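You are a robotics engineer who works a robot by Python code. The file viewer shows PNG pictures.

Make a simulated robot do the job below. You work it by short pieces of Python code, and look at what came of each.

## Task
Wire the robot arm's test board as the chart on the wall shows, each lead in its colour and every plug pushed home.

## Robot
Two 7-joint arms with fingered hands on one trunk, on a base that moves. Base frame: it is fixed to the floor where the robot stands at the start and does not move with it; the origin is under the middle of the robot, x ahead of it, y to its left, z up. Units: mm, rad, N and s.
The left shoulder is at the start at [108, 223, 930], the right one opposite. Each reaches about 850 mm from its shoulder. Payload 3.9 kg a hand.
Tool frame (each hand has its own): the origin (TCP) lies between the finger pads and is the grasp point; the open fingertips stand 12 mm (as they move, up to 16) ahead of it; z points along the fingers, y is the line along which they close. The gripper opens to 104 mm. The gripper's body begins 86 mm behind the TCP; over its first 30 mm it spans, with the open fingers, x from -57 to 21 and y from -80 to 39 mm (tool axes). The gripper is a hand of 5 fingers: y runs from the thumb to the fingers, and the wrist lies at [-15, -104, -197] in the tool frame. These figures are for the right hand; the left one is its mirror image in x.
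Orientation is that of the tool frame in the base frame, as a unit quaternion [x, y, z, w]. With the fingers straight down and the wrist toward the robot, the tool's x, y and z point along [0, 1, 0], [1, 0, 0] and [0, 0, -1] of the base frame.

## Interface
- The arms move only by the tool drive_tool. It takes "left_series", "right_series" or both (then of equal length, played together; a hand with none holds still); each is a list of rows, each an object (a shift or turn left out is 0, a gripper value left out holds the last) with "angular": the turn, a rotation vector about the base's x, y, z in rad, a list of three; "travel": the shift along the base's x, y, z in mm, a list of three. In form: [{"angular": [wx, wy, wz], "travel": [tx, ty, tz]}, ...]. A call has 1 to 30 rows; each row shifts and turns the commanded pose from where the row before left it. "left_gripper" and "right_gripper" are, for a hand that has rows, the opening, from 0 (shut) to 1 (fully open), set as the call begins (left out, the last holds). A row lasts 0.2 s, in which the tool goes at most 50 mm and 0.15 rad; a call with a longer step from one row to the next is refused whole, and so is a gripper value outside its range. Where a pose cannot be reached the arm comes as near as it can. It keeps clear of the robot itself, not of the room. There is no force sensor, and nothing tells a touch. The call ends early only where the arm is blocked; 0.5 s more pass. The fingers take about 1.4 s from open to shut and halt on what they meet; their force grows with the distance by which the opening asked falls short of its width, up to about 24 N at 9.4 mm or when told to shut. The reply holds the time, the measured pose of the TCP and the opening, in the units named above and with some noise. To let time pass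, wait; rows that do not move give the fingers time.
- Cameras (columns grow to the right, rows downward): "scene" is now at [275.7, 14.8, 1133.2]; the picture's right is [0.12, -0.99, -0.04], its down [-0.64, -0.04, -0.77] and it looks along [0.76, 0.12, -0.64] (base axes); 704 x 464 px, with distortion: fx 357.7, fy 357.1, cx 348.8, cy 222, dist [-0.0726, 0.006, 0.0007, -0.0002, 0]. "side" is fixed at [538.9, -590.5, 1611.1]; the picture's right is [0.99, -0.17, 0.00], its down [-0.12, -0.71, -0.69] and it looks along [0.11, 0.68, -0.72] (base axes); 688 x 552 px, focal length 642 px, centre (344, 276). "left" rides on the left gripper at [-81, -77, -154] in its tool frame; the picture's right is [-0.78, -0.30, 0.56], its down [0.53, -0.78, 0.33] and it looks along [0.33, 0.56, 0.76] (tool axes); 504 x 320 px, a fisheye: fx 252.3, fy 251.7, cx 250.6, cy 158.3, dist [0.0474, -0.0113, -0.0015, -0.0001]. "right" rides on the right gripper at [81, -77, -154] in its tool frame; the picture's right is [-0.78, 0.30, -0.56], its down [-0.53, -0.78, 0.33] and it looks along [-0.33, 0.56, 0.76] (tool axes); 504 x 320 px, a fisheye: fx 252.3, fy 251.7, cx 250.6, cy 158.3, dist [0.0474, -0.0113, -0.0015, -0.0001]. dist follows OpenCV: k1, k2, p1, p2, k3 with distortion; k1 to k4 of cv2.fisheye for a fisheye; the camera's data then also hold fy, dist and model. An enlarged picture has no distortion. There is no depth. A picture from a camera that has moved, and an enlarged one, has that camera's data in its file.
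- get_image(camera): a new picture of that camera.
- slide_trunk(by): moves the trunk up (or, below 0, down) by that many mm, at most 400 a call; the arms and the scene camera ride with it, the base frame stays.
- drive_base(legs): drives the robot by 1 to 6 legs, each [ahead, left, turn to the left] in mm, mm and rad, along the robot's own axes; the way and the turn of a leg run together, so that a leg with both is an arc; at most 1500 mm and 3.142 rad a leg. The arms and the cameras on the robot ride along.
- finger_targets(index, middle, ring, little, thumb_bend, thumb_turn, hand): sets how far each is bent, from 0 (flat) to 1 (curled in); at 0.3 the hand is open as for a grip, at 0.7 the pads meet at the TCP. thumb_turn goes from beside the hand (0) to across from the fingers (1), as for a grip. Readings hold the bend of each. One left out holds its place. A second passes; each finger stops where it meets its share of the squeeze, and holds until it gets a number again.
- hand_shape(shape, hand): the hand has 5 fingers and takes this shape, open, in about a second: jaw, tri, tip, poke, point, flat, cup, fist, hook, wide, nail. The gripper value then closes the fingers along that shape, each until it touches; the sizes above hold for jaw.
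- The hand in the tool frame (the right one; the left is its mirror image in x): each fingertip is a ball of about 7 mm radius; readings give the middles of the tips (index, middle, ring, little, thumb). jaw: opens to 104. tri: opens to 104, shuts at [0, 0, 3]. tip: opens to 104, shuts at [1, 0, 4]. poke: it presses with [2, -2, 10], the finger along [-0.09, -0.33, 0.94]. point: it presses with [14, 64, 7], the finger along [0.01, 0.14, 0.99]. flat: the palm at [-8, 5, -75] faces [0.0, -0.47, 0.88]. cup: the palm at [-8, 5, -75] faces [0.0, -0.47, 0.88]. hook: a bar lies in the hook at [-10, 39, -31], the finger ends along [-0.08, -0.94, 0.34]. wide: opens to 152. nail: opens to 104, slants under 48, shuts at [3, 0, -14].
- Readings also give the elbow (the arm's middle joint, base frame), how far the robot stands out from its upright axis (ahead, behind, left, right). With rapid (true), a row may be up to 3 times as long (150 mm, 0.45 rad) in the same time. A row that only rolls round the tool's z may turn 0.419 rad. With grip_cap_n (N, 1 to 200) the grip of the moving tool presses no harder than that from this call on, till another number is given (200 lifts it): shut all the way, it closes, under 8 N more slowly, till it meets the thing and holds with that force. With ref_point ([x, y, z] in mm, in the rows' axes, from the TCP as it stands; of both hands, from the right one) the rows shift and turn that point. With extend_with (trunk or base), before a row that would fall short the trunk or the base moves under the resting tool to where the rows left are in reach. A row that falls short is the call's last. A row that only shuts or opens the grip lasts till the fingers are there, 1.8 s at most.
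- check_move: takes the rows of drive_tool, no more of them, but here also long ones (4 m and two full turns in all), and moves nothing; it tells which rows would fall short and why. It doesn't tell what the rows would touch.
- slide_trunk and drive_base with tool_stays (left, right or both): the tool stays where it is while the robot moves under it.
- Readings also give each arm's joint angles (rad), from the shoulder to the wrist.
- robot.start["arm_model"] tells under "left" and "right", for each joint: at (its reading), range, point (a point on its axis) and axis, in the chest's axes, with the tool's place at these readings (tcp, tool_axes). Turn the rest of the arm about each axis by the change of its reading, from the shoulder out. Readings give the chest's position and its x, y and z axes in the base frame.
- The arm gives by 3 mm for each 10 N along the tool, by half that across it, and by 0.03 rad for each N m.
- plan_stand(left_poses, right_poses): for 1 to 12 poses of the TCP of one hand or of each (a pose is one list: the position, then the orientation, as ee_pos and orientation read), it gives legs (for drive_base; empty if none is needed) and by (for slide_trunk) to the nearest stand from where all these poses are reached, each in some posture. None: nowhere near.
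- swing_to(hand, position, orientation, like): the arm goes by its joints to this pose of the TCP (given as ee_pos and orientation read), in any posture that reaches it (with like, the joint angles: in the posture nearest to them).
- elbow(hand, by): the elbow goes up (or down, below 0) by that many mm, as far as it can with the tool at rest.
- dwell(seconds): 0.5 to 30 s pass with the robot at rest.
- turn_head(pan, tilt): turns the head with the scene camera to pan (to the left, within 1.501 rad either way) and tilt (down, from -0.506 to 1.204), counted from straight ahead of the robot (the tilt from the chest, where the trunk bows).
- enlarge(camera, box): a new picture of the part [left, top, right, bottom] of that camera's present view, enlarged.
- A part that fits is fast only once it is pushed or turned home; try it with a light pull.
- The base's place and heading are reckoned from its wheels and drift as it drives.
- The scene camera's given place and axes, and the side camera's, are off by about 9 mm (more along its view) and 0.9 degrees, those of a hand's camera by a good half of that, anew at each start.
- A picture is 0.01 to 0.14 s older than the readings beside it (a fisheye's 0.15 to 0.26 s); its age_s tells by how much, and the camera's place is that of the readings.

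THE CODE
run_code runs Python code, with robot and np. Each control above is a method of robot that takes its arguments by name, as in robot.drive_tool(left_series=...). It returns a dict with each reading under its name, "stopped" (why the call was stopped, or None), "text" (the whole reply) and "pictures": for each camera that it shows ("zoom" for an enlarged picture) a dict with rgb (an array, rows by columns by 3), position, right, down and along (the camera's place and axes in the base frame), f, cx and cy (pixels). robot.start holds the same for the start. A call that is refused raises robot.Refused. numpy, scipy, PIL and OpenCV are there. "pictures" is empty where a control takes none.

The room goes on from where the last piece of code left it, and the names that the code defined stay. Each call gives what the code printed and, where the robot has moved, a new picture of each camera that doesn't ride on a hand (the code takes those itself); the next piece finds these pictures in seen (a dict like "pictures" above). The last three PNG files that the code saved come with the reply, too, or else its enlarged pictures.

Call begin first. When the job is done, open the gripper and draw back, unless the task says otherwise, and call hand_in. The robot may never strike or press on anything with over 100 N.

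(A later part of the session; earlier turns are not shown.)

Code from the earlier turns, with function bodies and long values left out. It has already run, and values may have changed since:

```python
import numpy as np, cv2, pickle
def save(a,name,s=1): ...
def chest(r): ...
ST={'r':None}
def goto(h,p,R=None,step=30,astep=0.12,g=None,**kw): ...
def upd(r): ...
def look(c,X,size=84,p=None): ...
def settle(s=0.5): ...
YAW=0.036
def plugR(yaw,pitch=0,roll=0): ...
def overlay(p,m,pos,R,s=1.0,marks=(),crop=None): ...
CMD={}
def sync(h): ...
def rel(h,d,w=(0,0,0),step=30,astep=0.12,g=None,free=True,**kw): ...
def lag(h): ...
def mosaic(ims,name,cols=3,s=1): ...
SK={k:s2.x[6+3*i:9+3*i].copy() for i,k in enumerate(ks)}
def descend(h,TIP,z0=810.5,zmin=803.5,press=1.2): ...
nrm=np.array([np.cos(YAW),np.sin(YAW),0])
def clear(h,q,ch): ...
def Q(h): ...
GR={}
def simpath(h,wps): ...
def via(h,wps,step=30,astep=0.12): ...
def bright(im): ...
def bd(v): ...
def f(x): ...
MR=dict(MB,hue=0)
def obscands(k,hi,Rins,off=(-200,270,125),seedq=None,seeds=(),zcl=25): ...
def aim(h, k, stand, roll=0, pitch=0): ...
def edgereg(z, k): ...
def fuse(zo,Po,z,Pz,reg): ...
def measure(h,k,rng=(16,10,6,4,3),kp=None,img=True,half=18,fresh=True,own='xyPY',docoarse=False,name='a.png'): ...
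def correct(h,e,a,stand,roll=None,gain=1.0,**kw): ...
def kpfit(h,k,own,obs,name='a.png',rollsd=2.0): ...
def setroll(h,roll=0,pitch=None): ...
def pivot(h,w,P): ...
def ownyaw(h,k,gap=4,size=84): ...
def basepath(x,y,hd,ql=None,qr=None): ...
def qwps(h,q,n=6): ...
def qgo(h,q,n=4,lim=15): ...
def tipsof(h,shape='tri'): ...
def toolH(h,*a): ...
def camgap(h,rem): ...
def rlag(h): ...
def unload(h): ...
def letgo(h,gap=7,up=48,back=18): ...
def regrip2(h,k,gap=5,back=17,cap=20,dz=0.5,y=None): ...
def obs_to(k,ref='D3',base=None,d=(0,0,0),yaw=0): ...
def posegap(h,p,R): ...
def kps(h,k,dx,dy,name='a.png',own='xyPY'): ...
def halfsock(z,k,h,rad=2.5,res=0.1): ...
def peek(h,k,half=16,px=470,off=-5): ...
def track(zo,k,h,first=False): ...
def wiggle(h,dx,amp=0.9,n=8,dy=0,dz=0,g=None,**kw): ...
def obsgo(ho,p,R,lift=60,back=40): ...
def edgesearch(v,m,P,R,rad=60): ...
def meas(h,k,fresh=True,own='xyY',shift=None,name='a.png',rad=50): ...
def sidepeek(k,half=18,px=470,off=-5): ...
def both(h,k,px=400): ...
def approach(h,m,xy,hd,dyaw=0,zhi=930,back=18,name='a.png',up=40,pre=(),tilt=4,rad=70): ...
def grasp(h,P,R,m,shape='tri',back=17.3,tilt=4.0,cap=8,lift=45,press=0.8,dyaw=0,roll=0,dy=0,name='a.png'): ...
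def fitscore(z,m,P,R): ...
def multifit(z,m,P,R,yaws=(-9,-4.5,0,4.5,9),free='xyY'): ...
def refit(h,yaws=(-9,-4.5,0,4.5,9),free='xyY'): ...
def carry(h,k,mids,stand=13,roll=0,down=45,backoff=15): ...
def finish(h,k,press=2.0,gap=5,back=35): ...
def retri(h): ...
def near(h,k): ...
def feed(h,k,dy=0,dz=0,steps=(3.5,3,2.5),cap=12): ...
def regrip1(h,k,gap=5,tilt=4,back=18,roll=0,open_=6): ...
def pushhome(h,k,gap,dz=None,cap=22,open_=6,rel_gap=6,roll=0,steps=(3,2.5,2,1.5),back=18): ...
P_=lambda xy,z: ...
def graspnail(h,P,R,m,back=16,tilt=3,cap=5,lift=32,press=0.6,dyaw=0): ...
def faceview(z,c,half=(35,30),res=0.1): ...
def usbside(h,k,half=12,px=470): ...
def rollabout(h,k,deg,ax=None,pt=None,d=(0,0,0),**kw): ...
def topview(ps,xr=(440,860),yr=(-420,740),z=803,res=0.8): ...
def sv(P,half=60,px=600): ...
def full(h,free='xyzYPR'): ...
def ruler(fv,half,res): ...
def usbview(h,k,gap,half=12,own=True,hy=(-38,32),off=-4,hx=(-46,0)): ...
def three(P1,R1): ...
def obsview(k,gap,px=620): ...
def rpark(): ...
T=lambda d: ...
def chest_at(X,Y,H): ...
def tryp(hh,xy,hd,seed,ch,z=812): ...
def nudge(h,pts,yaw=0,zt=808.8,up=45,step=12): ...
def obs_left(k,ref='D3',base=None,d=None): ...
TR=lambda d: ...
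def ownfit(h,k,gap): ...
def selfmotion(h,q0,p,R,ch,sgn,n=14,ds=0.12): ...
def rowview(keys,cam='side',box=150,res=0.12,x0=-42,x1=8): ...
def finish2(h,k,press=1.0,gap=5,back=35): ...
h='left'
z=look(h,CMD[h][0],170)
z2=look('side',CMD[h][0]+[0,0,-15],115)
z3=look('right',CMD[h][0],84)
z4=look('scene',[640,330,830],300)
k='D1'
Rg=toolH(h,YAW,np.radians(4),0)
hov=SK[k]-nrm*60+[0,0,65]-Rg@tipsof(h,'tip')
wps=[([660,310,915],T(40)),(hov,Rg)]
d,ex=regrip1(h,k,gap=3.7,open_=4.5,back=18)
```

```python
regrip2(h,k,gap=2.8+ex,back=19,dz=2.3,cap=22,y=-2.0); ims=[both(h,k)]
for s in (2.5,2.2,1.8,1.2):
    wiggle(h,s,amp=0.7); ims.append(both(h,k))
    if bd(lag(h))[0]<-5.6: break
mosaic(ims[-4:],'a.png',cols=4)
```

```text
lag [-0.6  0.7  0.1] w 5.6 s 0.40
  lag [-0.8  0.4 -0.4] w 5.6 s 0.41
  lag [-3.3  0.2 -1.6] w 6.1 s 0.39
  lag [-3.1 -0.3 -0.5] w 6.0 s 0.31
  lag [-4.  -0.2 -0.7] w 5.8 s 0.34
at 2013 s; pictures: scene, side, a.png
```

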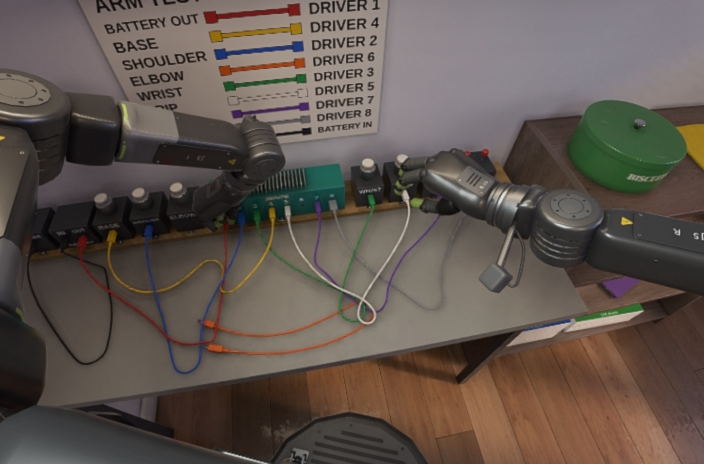

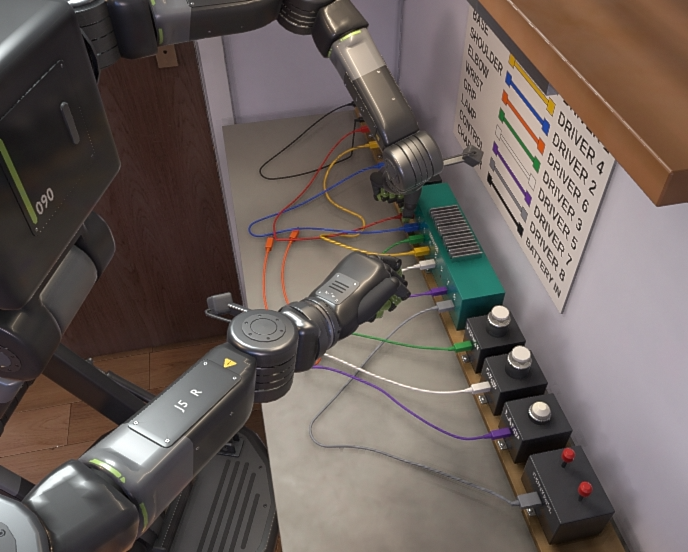

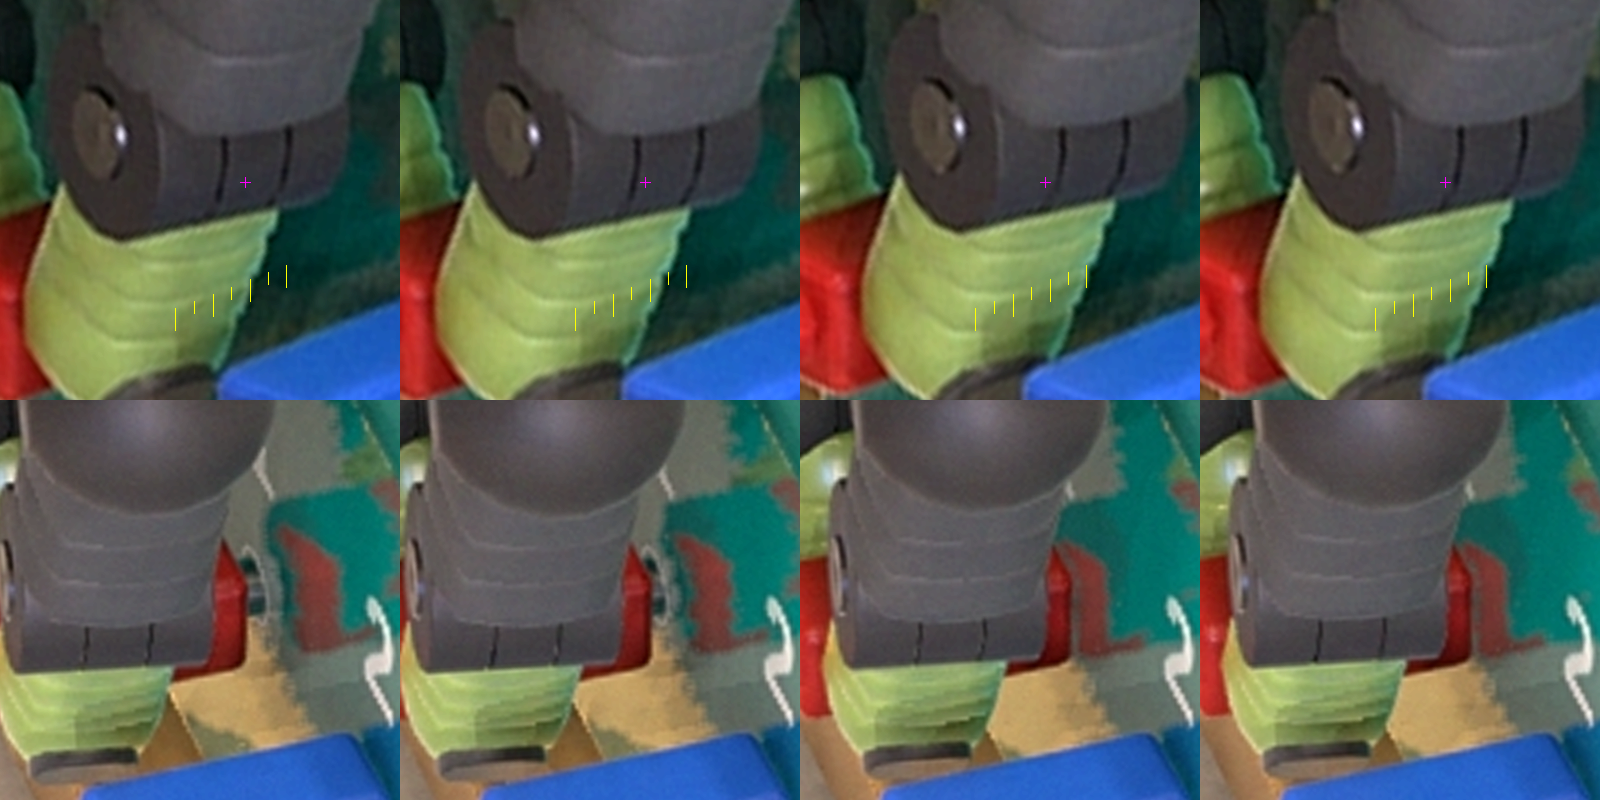

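```python
finish2(h,k,press=0.8,gap=4.5)
k='OUT'
hov=SK[k]-nrm*60+[0,0,65]-Rg@tipsof(h,'tip')
wps=[(CMD[h][0]-nrm*15+[0,0,12],Rg),(hov-nrm*15+[0,0,8],Rg),(hov,Rg)]
print(SK[k],hov)
ok=simpath(h,wps); print(ok)
```

```text
lag [-4.6 -0.1 -0.7] w 5.8 s 0.21
  lag [-0.2 -1.  -0.4] w 5.8 s 0.36
  lag [-3.7  0.4 -1.1] w 5.8 s 0.22
  lag [ 1.   0.5 -0.7] w 15.4 s 0.24
[791.23 559.44 845.2 ] [730.5  558.45 913.56]
[(154, (67, 'back'), np.float64(0.0)), (210, (70, 'left'), np.float64(0.0)), (441, (68, 'back'), np.float64(0.1))] [ 1.97  1.52 -2.36  1.75 -2.18  1.54 -0.81] ['every row is in reach']
True
at 2025 s; pictures: scene, side, a.png
```

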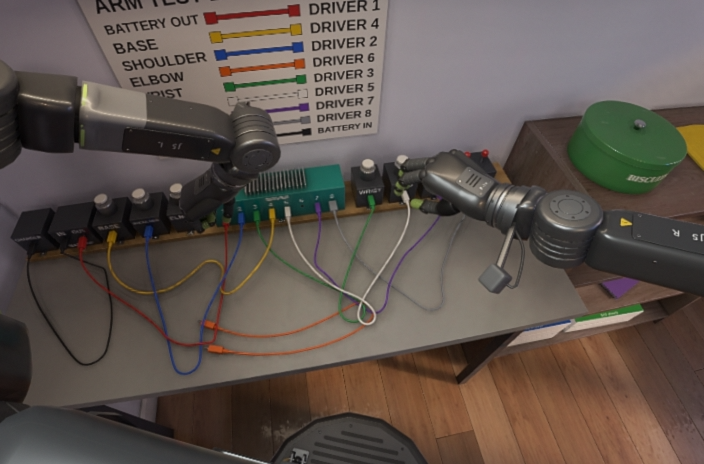

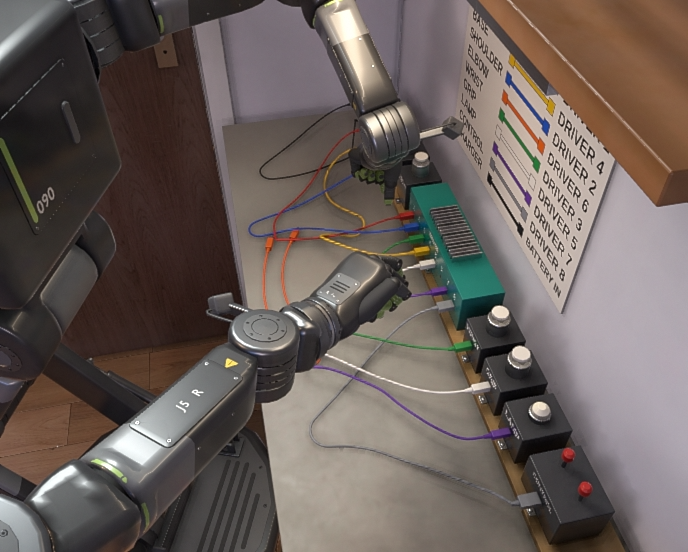

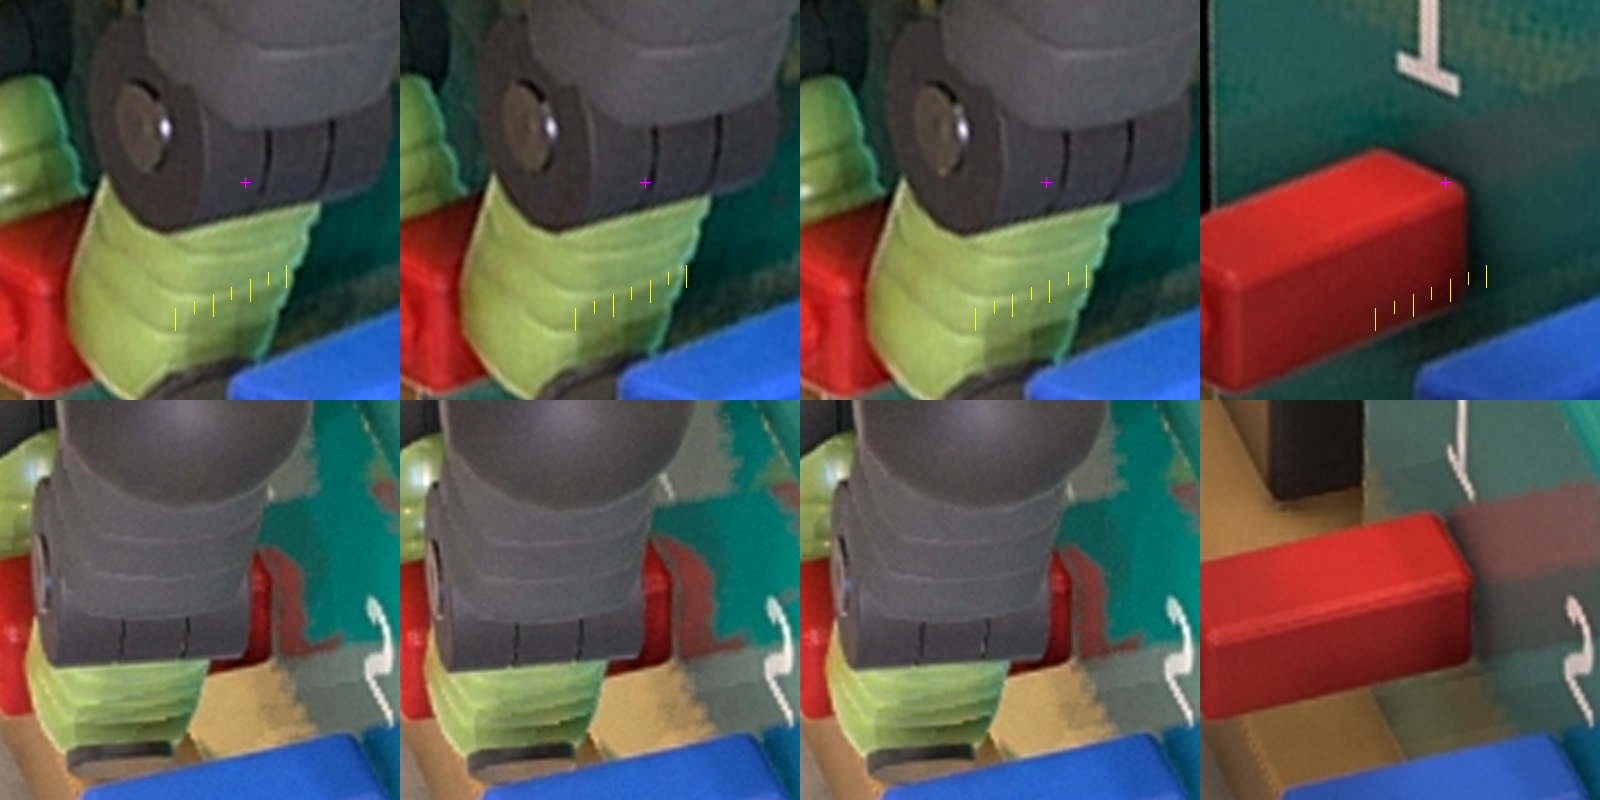

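```python
mid=(wps[0][0]+wps[1][0])/2
for w in (wps[0],(mid,Rg),wps[1],wps[2]):
    via(h,[w]); c=clear(h,Q(h),chest(ST['r'])); print(Q(h),c); assert c[0]>25
d,ex=regrip1(h,k,gap=3.7,open_=4.5,back=18); print(d,ex)
mosaic([GR['rgim'],both(h,k)],'a.png')
```

```text
[ 1.73  0.77 -2.15  1.8  -1.74  1.72 -0.13] (np.float64(55.13073521020249), 'boxes')
[ 1.85  1.21 -2.27  1.94 -1.98  1.69 -0.4 ] (np.float64(58.35211980235765), 'boxes')
[ 1.9   1.59 -2.24  1.83 -2.21  1.61 -0.82] (np.float64(61.11237896303267), 'boxes')
[ 1.87  1.52 -2.26  1.76 -2.19  1.55 -0.81] (np.float64(43.31201292111774), 'boxes')
multifit 128 [786.84 557.84 845.2 ] [ 7. -0.  0.]
plug [-4.4 -1.5  0. ] yaw 5.6 edge (0.6047619047619046, 42, 42)
[-4.43 -1.49  0.  ] 0.6047619047619046
  lag [ 0.8 -0.1  0. ] w 16.1 s 0.59
at 2036 s; pictures: scene, side, a.png
```

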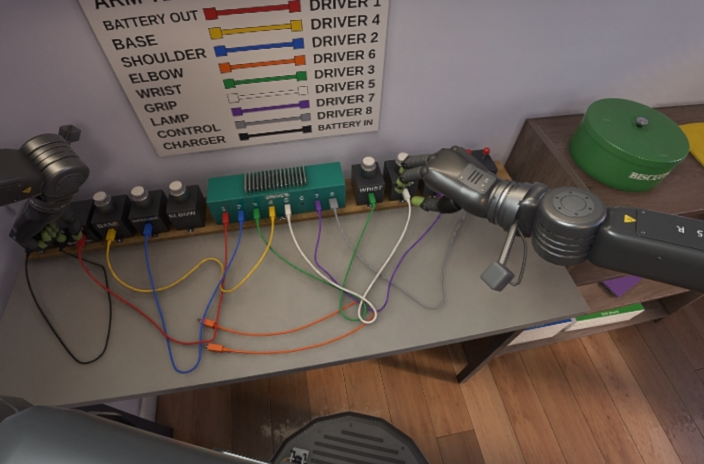

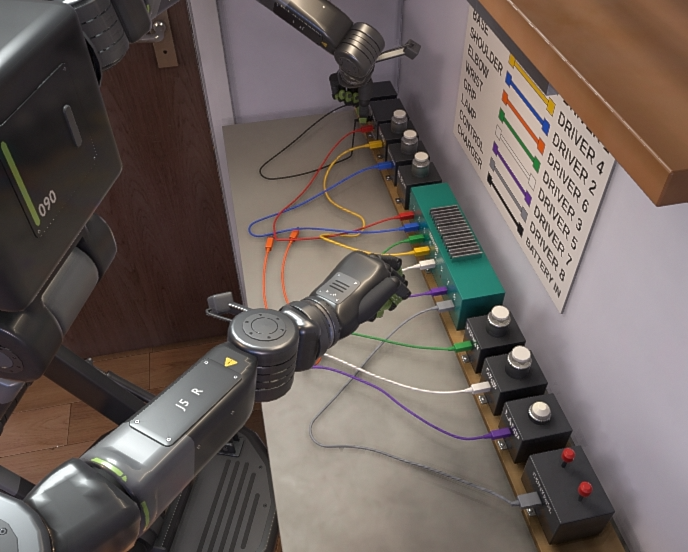

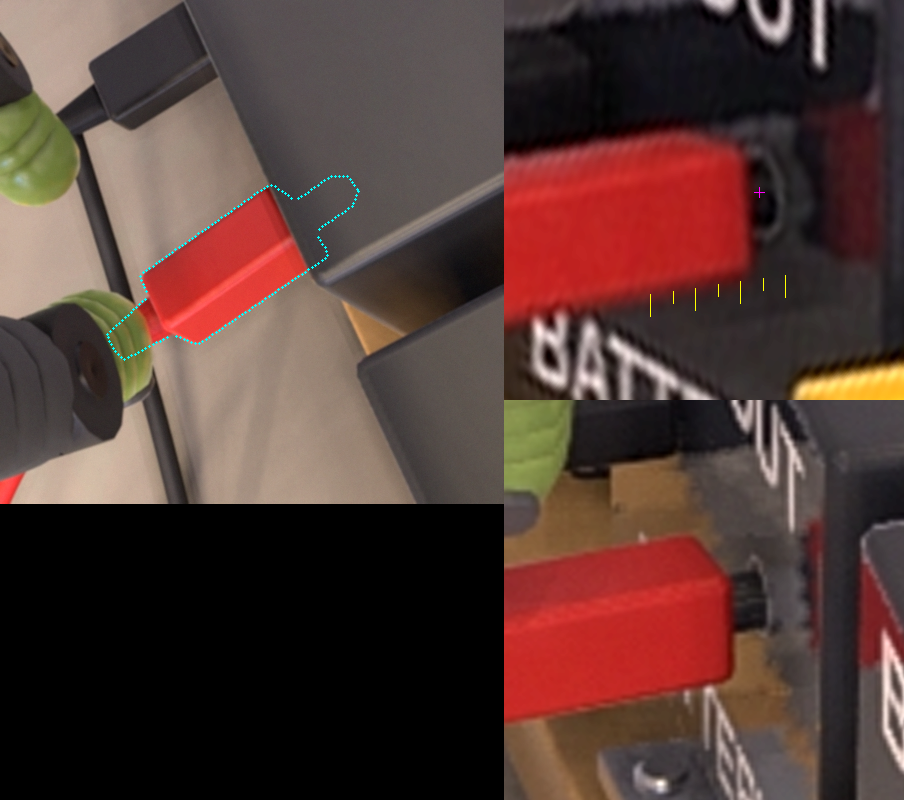

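```python
regrip2(h,k,gap=4.0+ex,back=18.5,dz=2.3,cap=22,y=-2.2); ims=[both(h,k)]
for s,dy_ in ((2.5,0.9),(2.2,0.3),(2.0,0),(1.4,0)):
    wiggle(h,s,amp=0.7,dy=dy_); ims.append(both(h,k))
    if bd(lag(h))[0]<-5.6: break
mosaic(ims[-4:],'a.png',cols=4)
```

```text
lag [-0.5 -0.  -0.7] w 5.2 s 0.58
  lag [-1.4 -0.7 -0.2] w 5.3 s 0.66
  lag [-3.2  1.5  0. ] w 5.2 s 0.71
  lag [-2.9  0.7  0.7] w 5.3 s 0.36
  lag [-3.8  0.6  0.3] w 5.3 s 0.41
at 2050 s; pictures: scene, side, a.png
```

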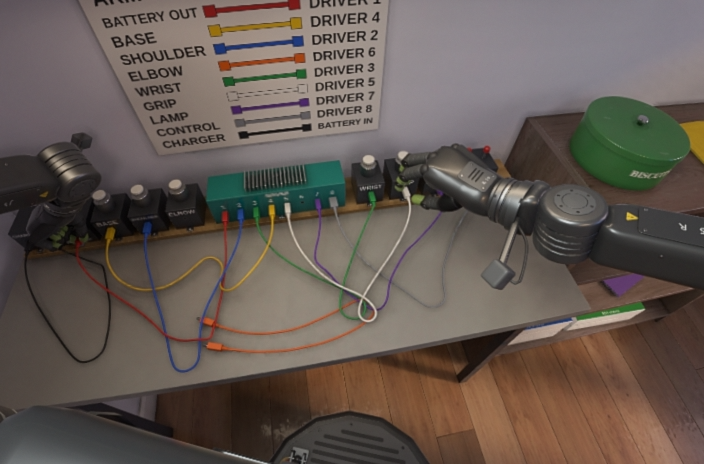

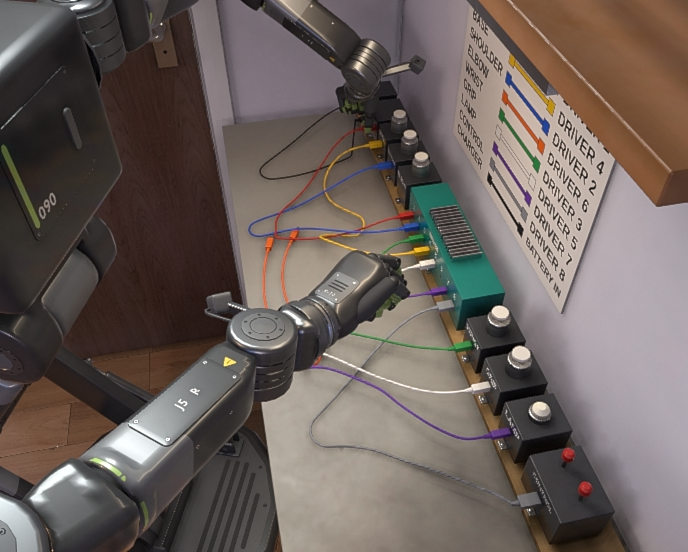

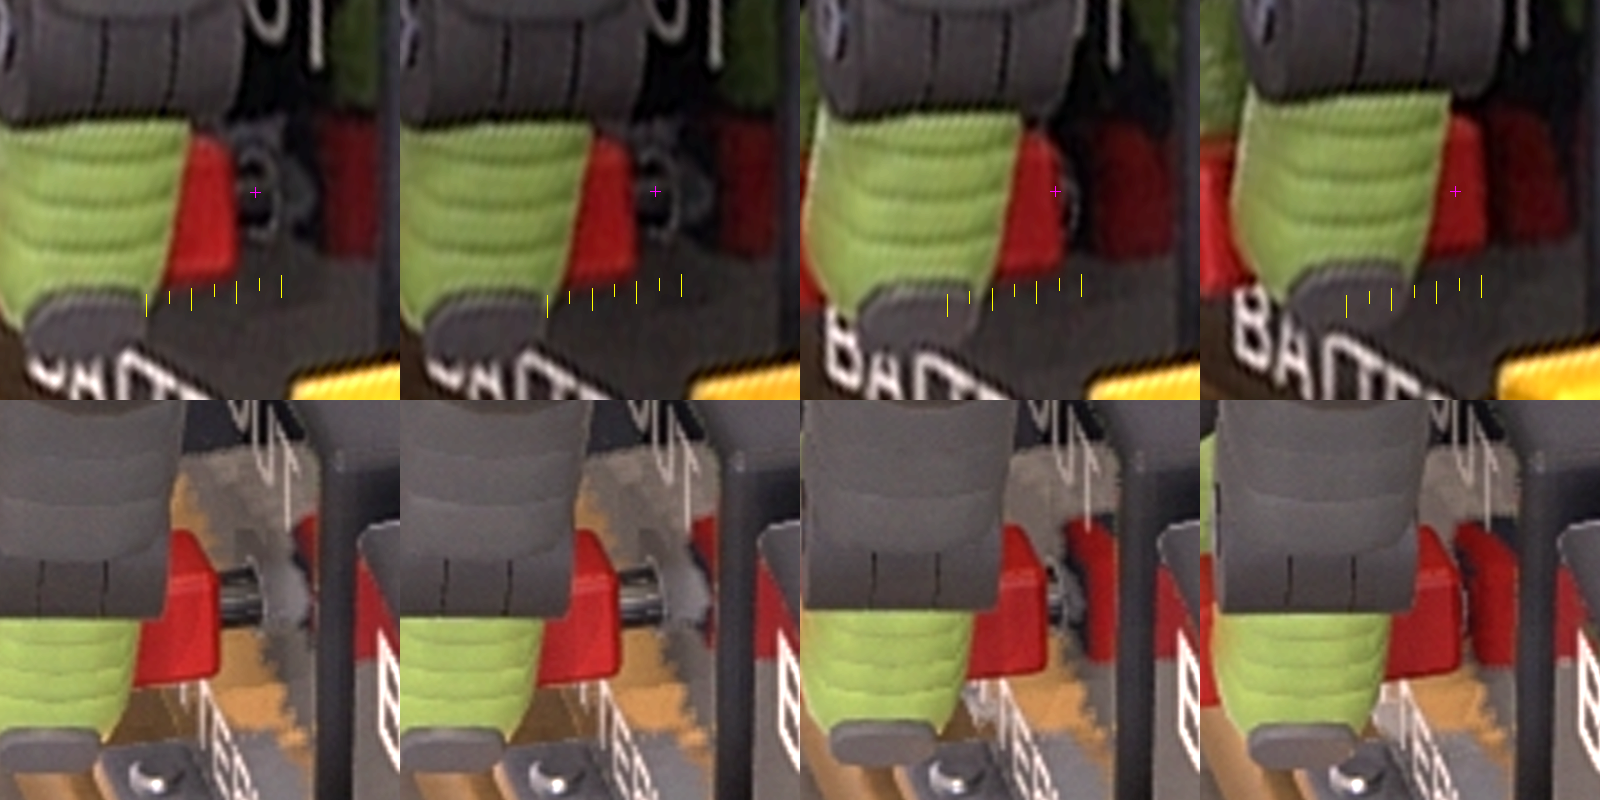

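```python
wiggle(h,1.3,amp=0.6); print(bd(lag(h)))
finish2(h,k,press=0.8,gap=4.5)
wps=[(CMD[h][0]-nrm*30+[0,0,10],Rg),([660,430,915],T(20))]
if simpath(h,wps): via(h,wps)
settle(); print(Q(h),clear(h,Q(h),chest(ST['r'])))
mosaic([sidepeek(k_,half=24,px=450,off=-8) for k_ in ['CH','IN','OUT','BASE']],'b.png',cols=4)
```

```text
[-3.22  0.81 -0.59]
  lag [-4.   0.9 -0.6] w 5.3 s 0.43
  lag [-0.5 -0.2  0.6] w 5.3 s 0.43
  lag [-4.4  1.3  0.4] w 5.3 s 0.40
  lag [-0.1 -0.3  0.7] w 14.2 s 0.38
[(437, (66, 'left'), np.float64(0.1)), (309, (72, 'left'), np.float64(0.0))] [ 1.61  1.33 -2.01  2.01 -1.9   1.83 -0.12] ['every row is in reach']
[ 1.55  1.33 -1.95  2.01 -1.92  1.84 -0.12] (np.float64(96.33275434784957), 'table')
at 2066 s; pictures: scene, side, a.png, b.png
```

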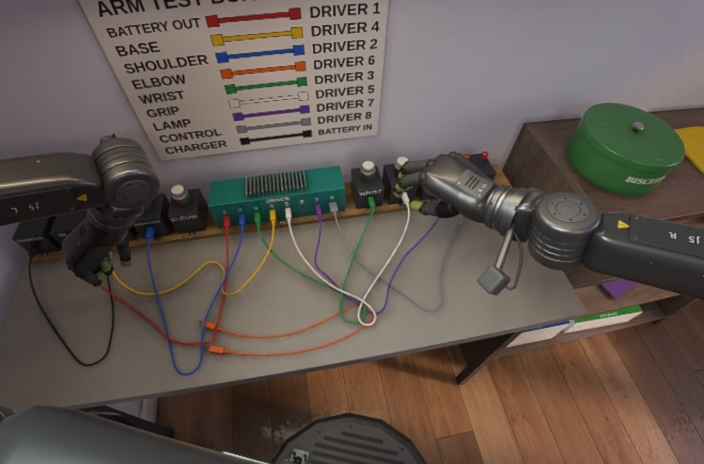

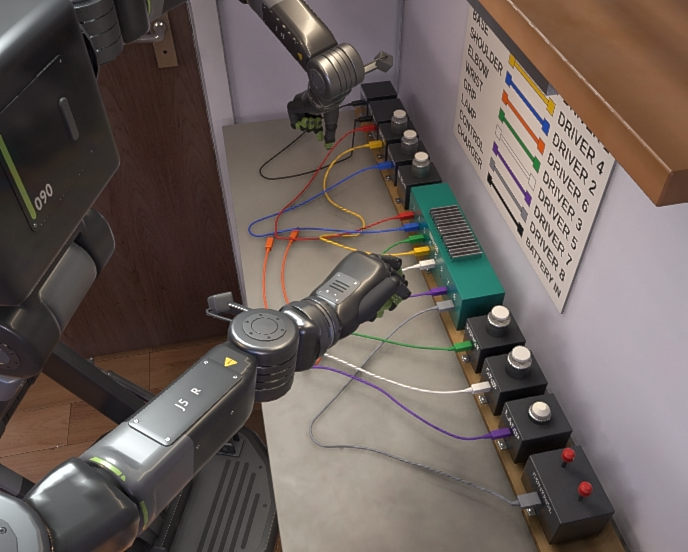

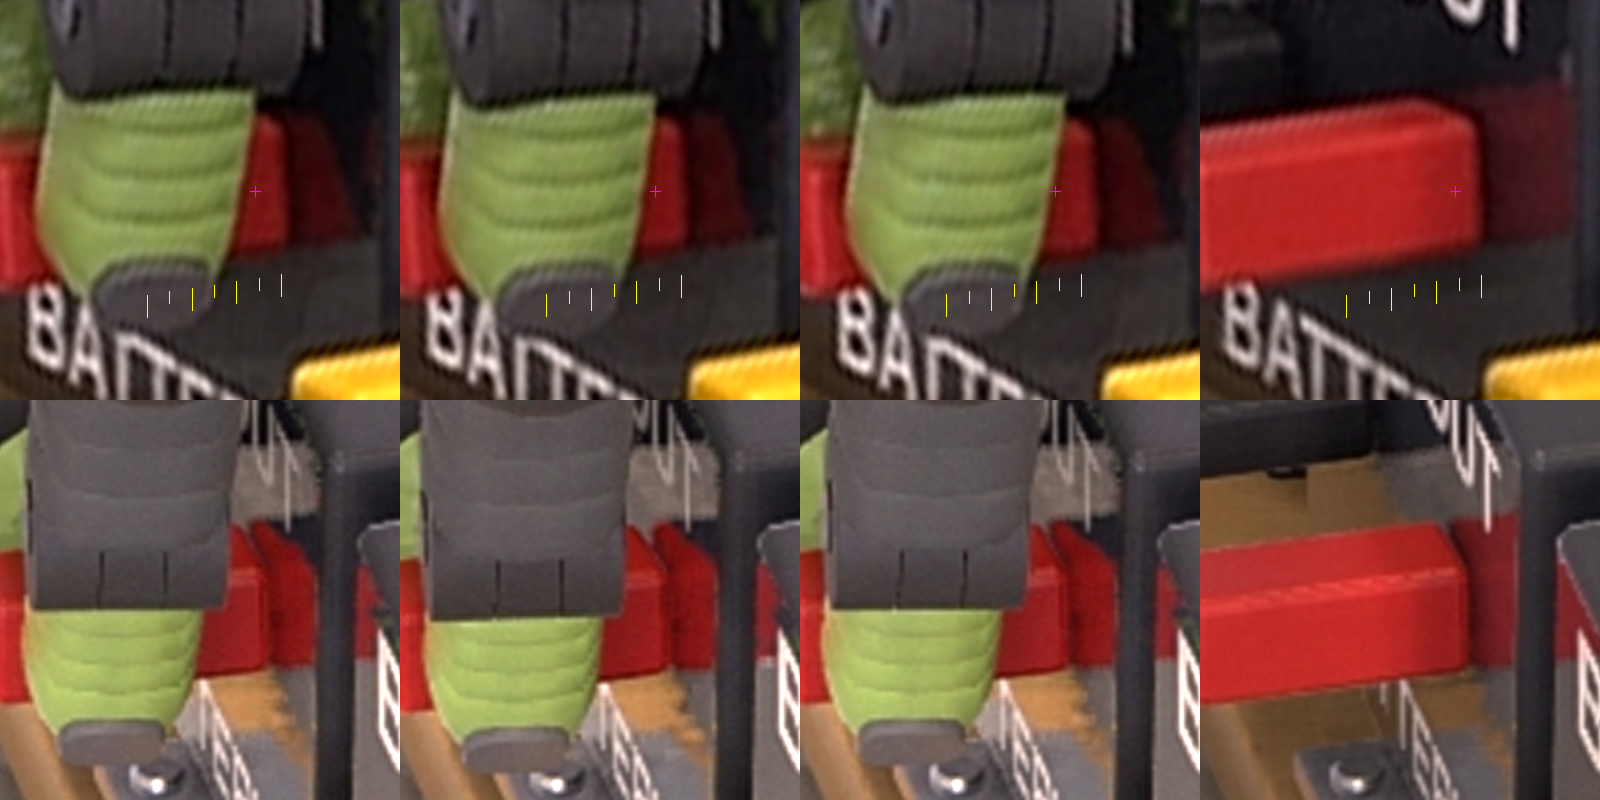

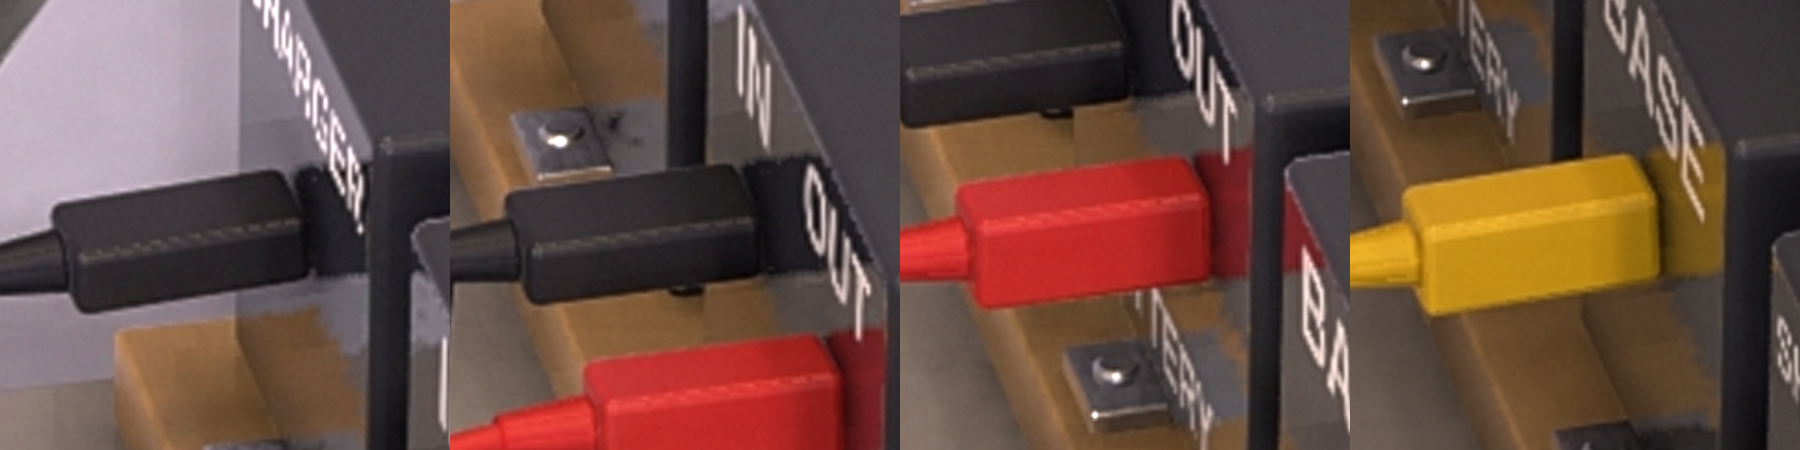

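```python
wps=[([590,300,915],T(55)),([530,235,885],T(85))]
if simpath(h,wps): via(h,wps)
upd(robot.hand_shape(shape='tri',hand=h)); rel(h,[0,0,0],g=18/104,grip_cap_n=8); settle()
ps=[look(h,[560,295,804],110),look(h,[555,270,804],240)]
im=topview(ps,xr=(480,660),yr=(170,380),res=0.22,z=808); save(bright(im),'a.png')
z2=look('side',[560,280,805],115); z3=look('right',[560,280,805],70)
mosaic([bright(z2['rgb']),bright(z3['rgb'])],'b.png')
```

```text
[(205, (126, 'back'), np.float64(0.0)), (182, (137, 'table'), np.float64(0.0))] [ 1.34  0.99 -1.81  2.04 -1.27  1.47  1.27] ['every row is in reach']
at 2072 s; pictures: scene, side, a.png, b.png
```

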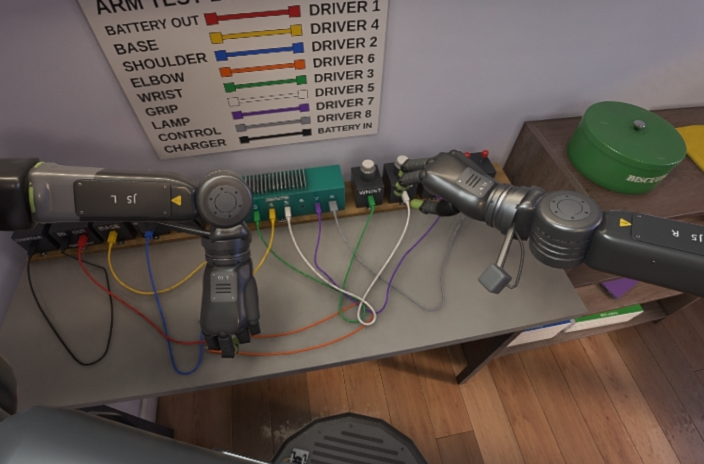

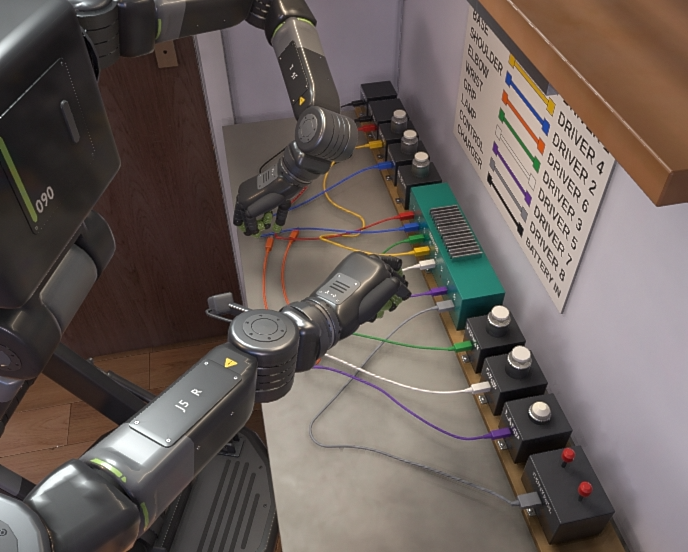

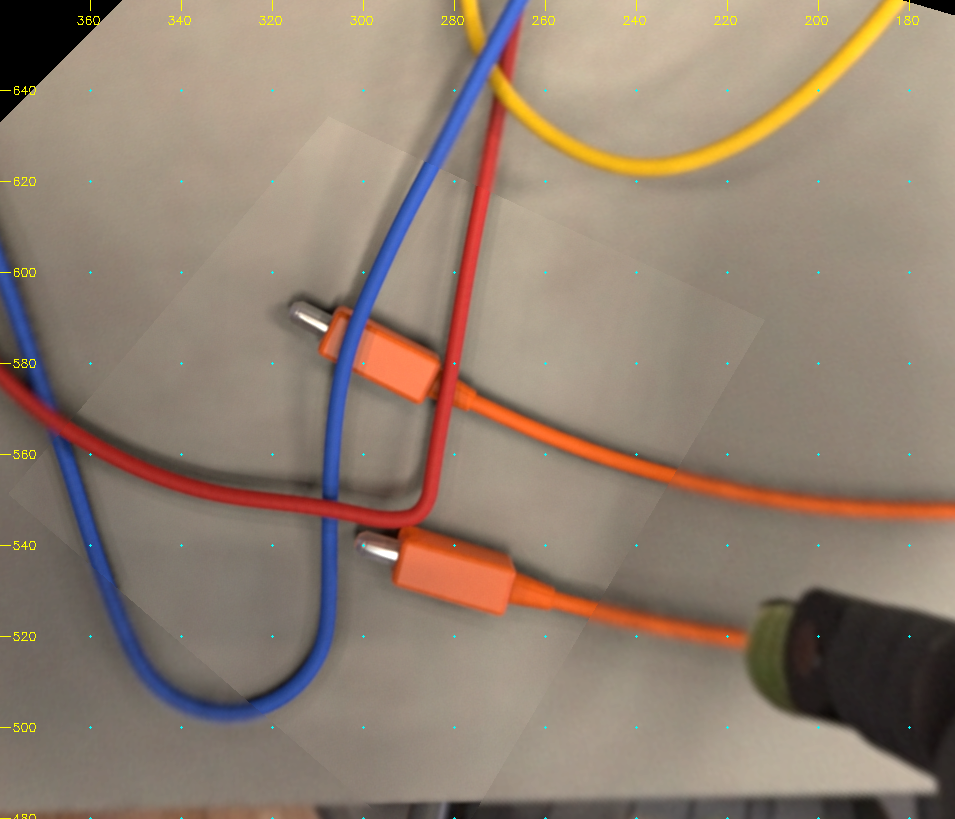

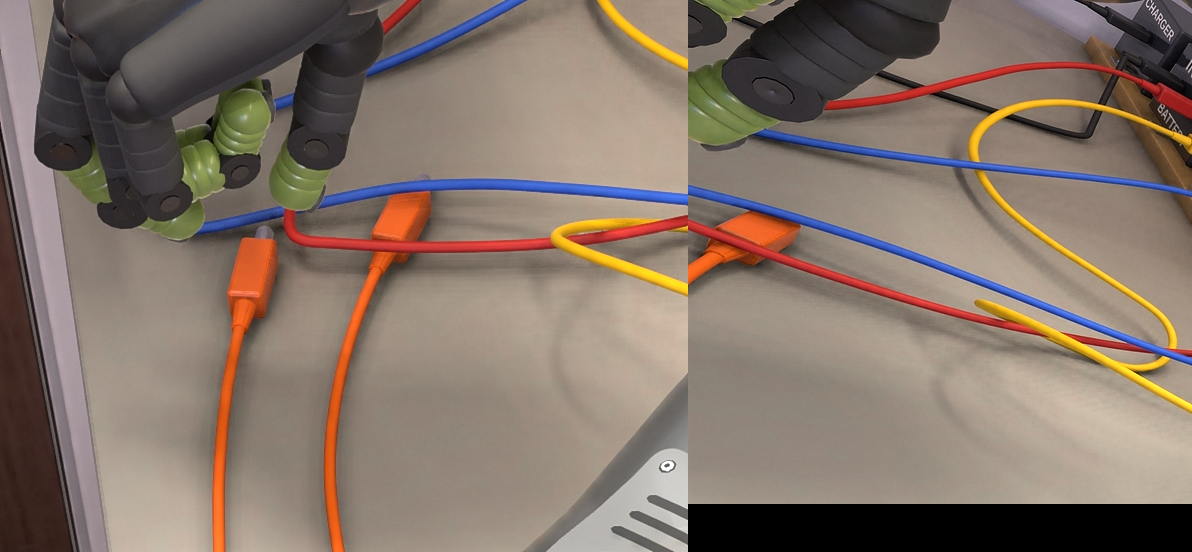

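```python
upd(robot.hand_shape(shape='tip',hand=h)); rel(h,[0,0,0],g=13/104,grip_cap_n=6)
Rg=toolH(h,np.radians(75),0.0); TIP=tipsof(h,'tip'); c0=np.array([557.8,241.0])
wps=[(np.r_[c0,845]-Rg@TIP,Rg),(np.r_[c0,826]-Rg@TIP,Rg)]
if simpath(h,wps): via(h,wps,step=15)
settle(); z=look(h,np.r_[c0,801],84)
ft=np.array(ST['r']['left_fingertips']); W=[np.array(ST['r']['left_ee_pos'])+CMD[h][1]@f for f in ft[[0,4]]]; print(np.round(W,1))
im=overlay(dict(z,rgb=bright(z['rgb'])),None,0,0,marks=[np.r_[c0,801],np.r_[W[0][:2],801],np.r_[W[1][:2],801]])
save(im,'a.png')
```

```text
[(181, (101, 'table'), np.float64(0.0)), (181, (82, 'table'), np.float64(0.0))] [ 1.26  0.93 -1.84  1.88 -1.36  1.46  0.98] ['every row is in reach']
[[545.7 244.6 824.8]
 [573.1 235.8 826.4]]
at 2078 s; pictures: scene, side, a.png
```

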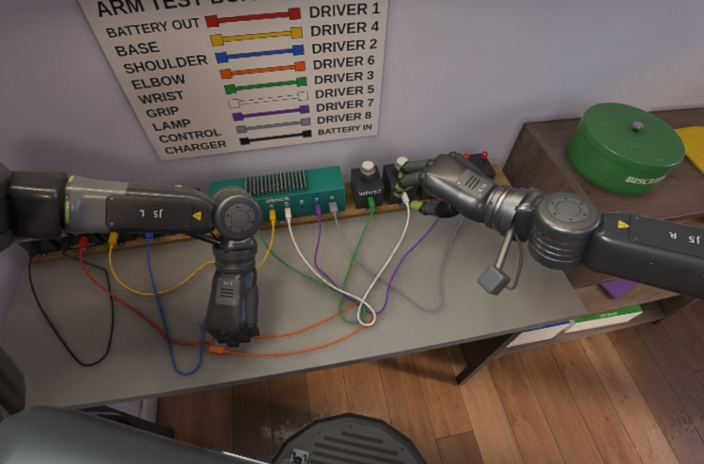

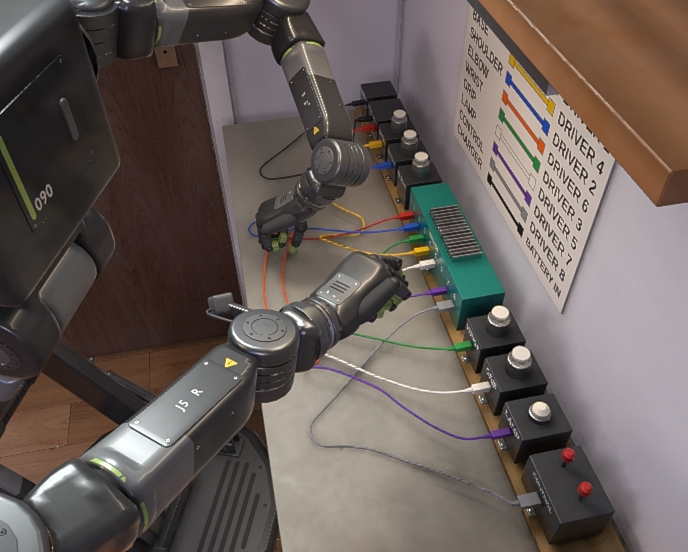

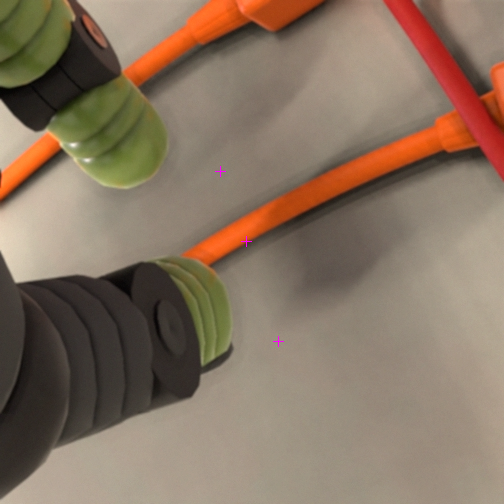

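```python
c0=np.array([560.3,254.0]); Rg=toolH(h,np.radians(70),0.0)
goto(h,np.r_[c0,826]-Rg@TIP,Rg); zc=descend(h,TIP,z0=811.5,zmin=805,press=0.8)
rel(h,[0,0,0],g=0.0,grip_cap_n=7); settle(); z=look(h,np.r_[c0,803]+[3,10,0],100); print(ST['r']['left_width'])
rel(h,[0,0,3],step=3,free=False); settle(); z2=look(h,np.r_[c0,803]+[3,10,0],100); print(ST['r']['left_width'],lag(h))
z3=look('side',np.r_[c0,803],115)
mosaic([bright(z['rgb']),bright(z2['rgb']),bright(z3['rgb'])],'a.png')
```

```text
descend [(810.0, 1.0), (808.5, 2.2), (807.0, 1.7), (805.5, 3.3)] contact 808.75
0.1
0.1 [-0.43  0.47 -0.05]
at 2086 s; pictures: scene, side, a.png
```

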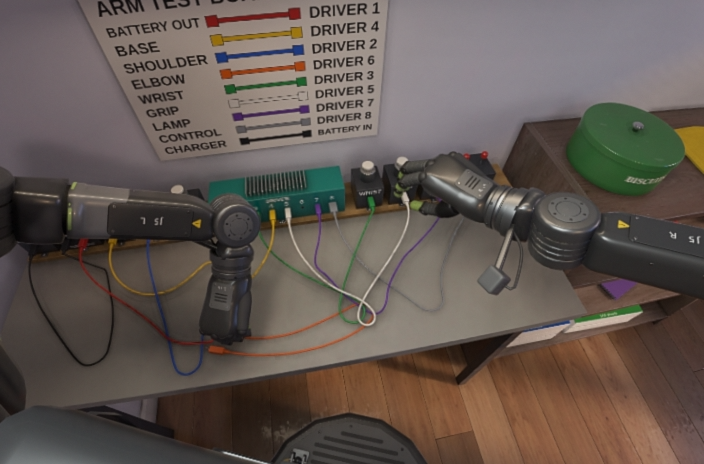

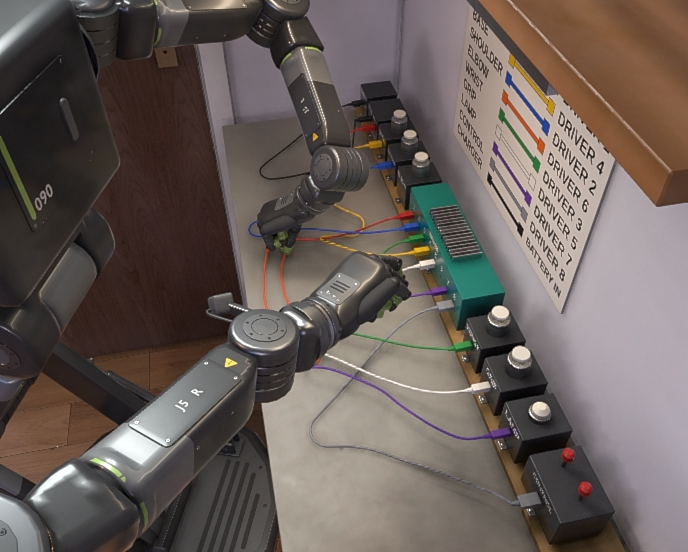

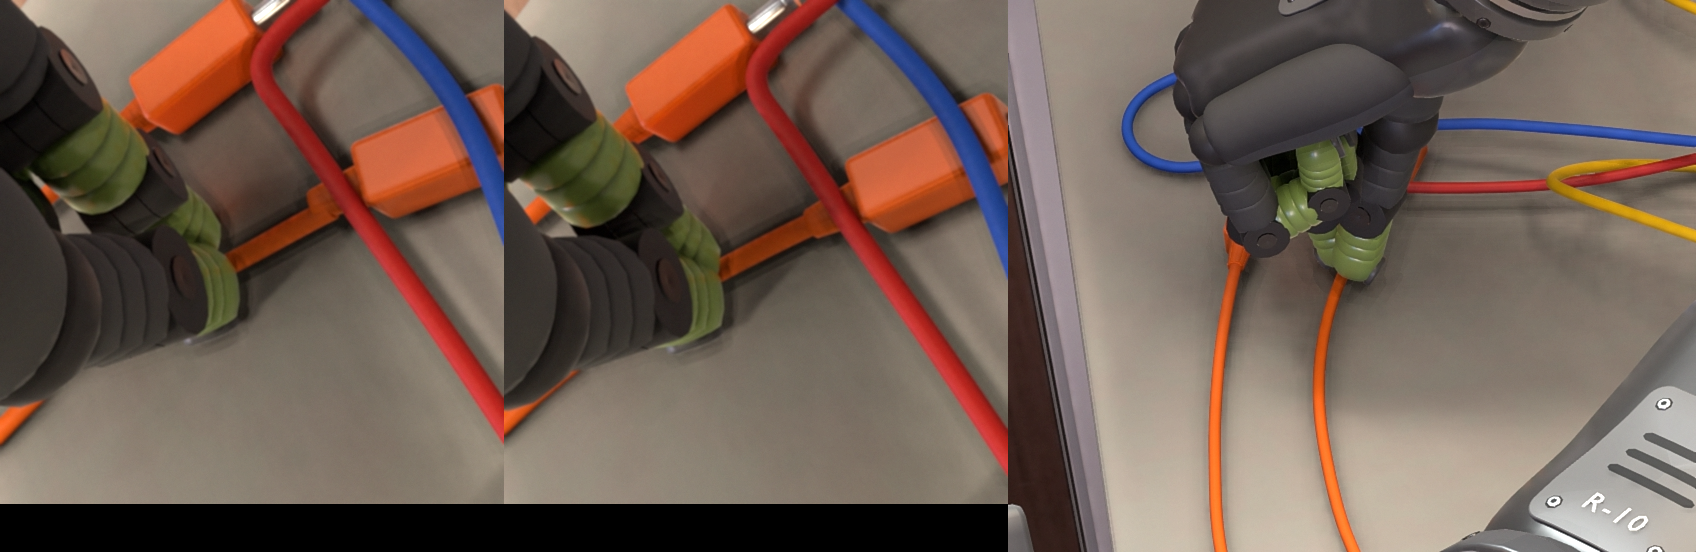

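```python
u=np.array([np.cos(np.radians(72)),np.sin(np.radians(72)),0])
rel(h,-u*15,step=5,free=False); settle(); print(lag(h))
z2=look(h,np.r_[c0,803]+[8,18,0],120); z3=look('side',np.r_[c0,803],115)
mosaic([bright(z2['rgb']),bright(z3['rgb'])],'a.png')
```

```text
[-0.9  -0.16  0.15]
at 2087 s; pictures: scene, side, a.png
```

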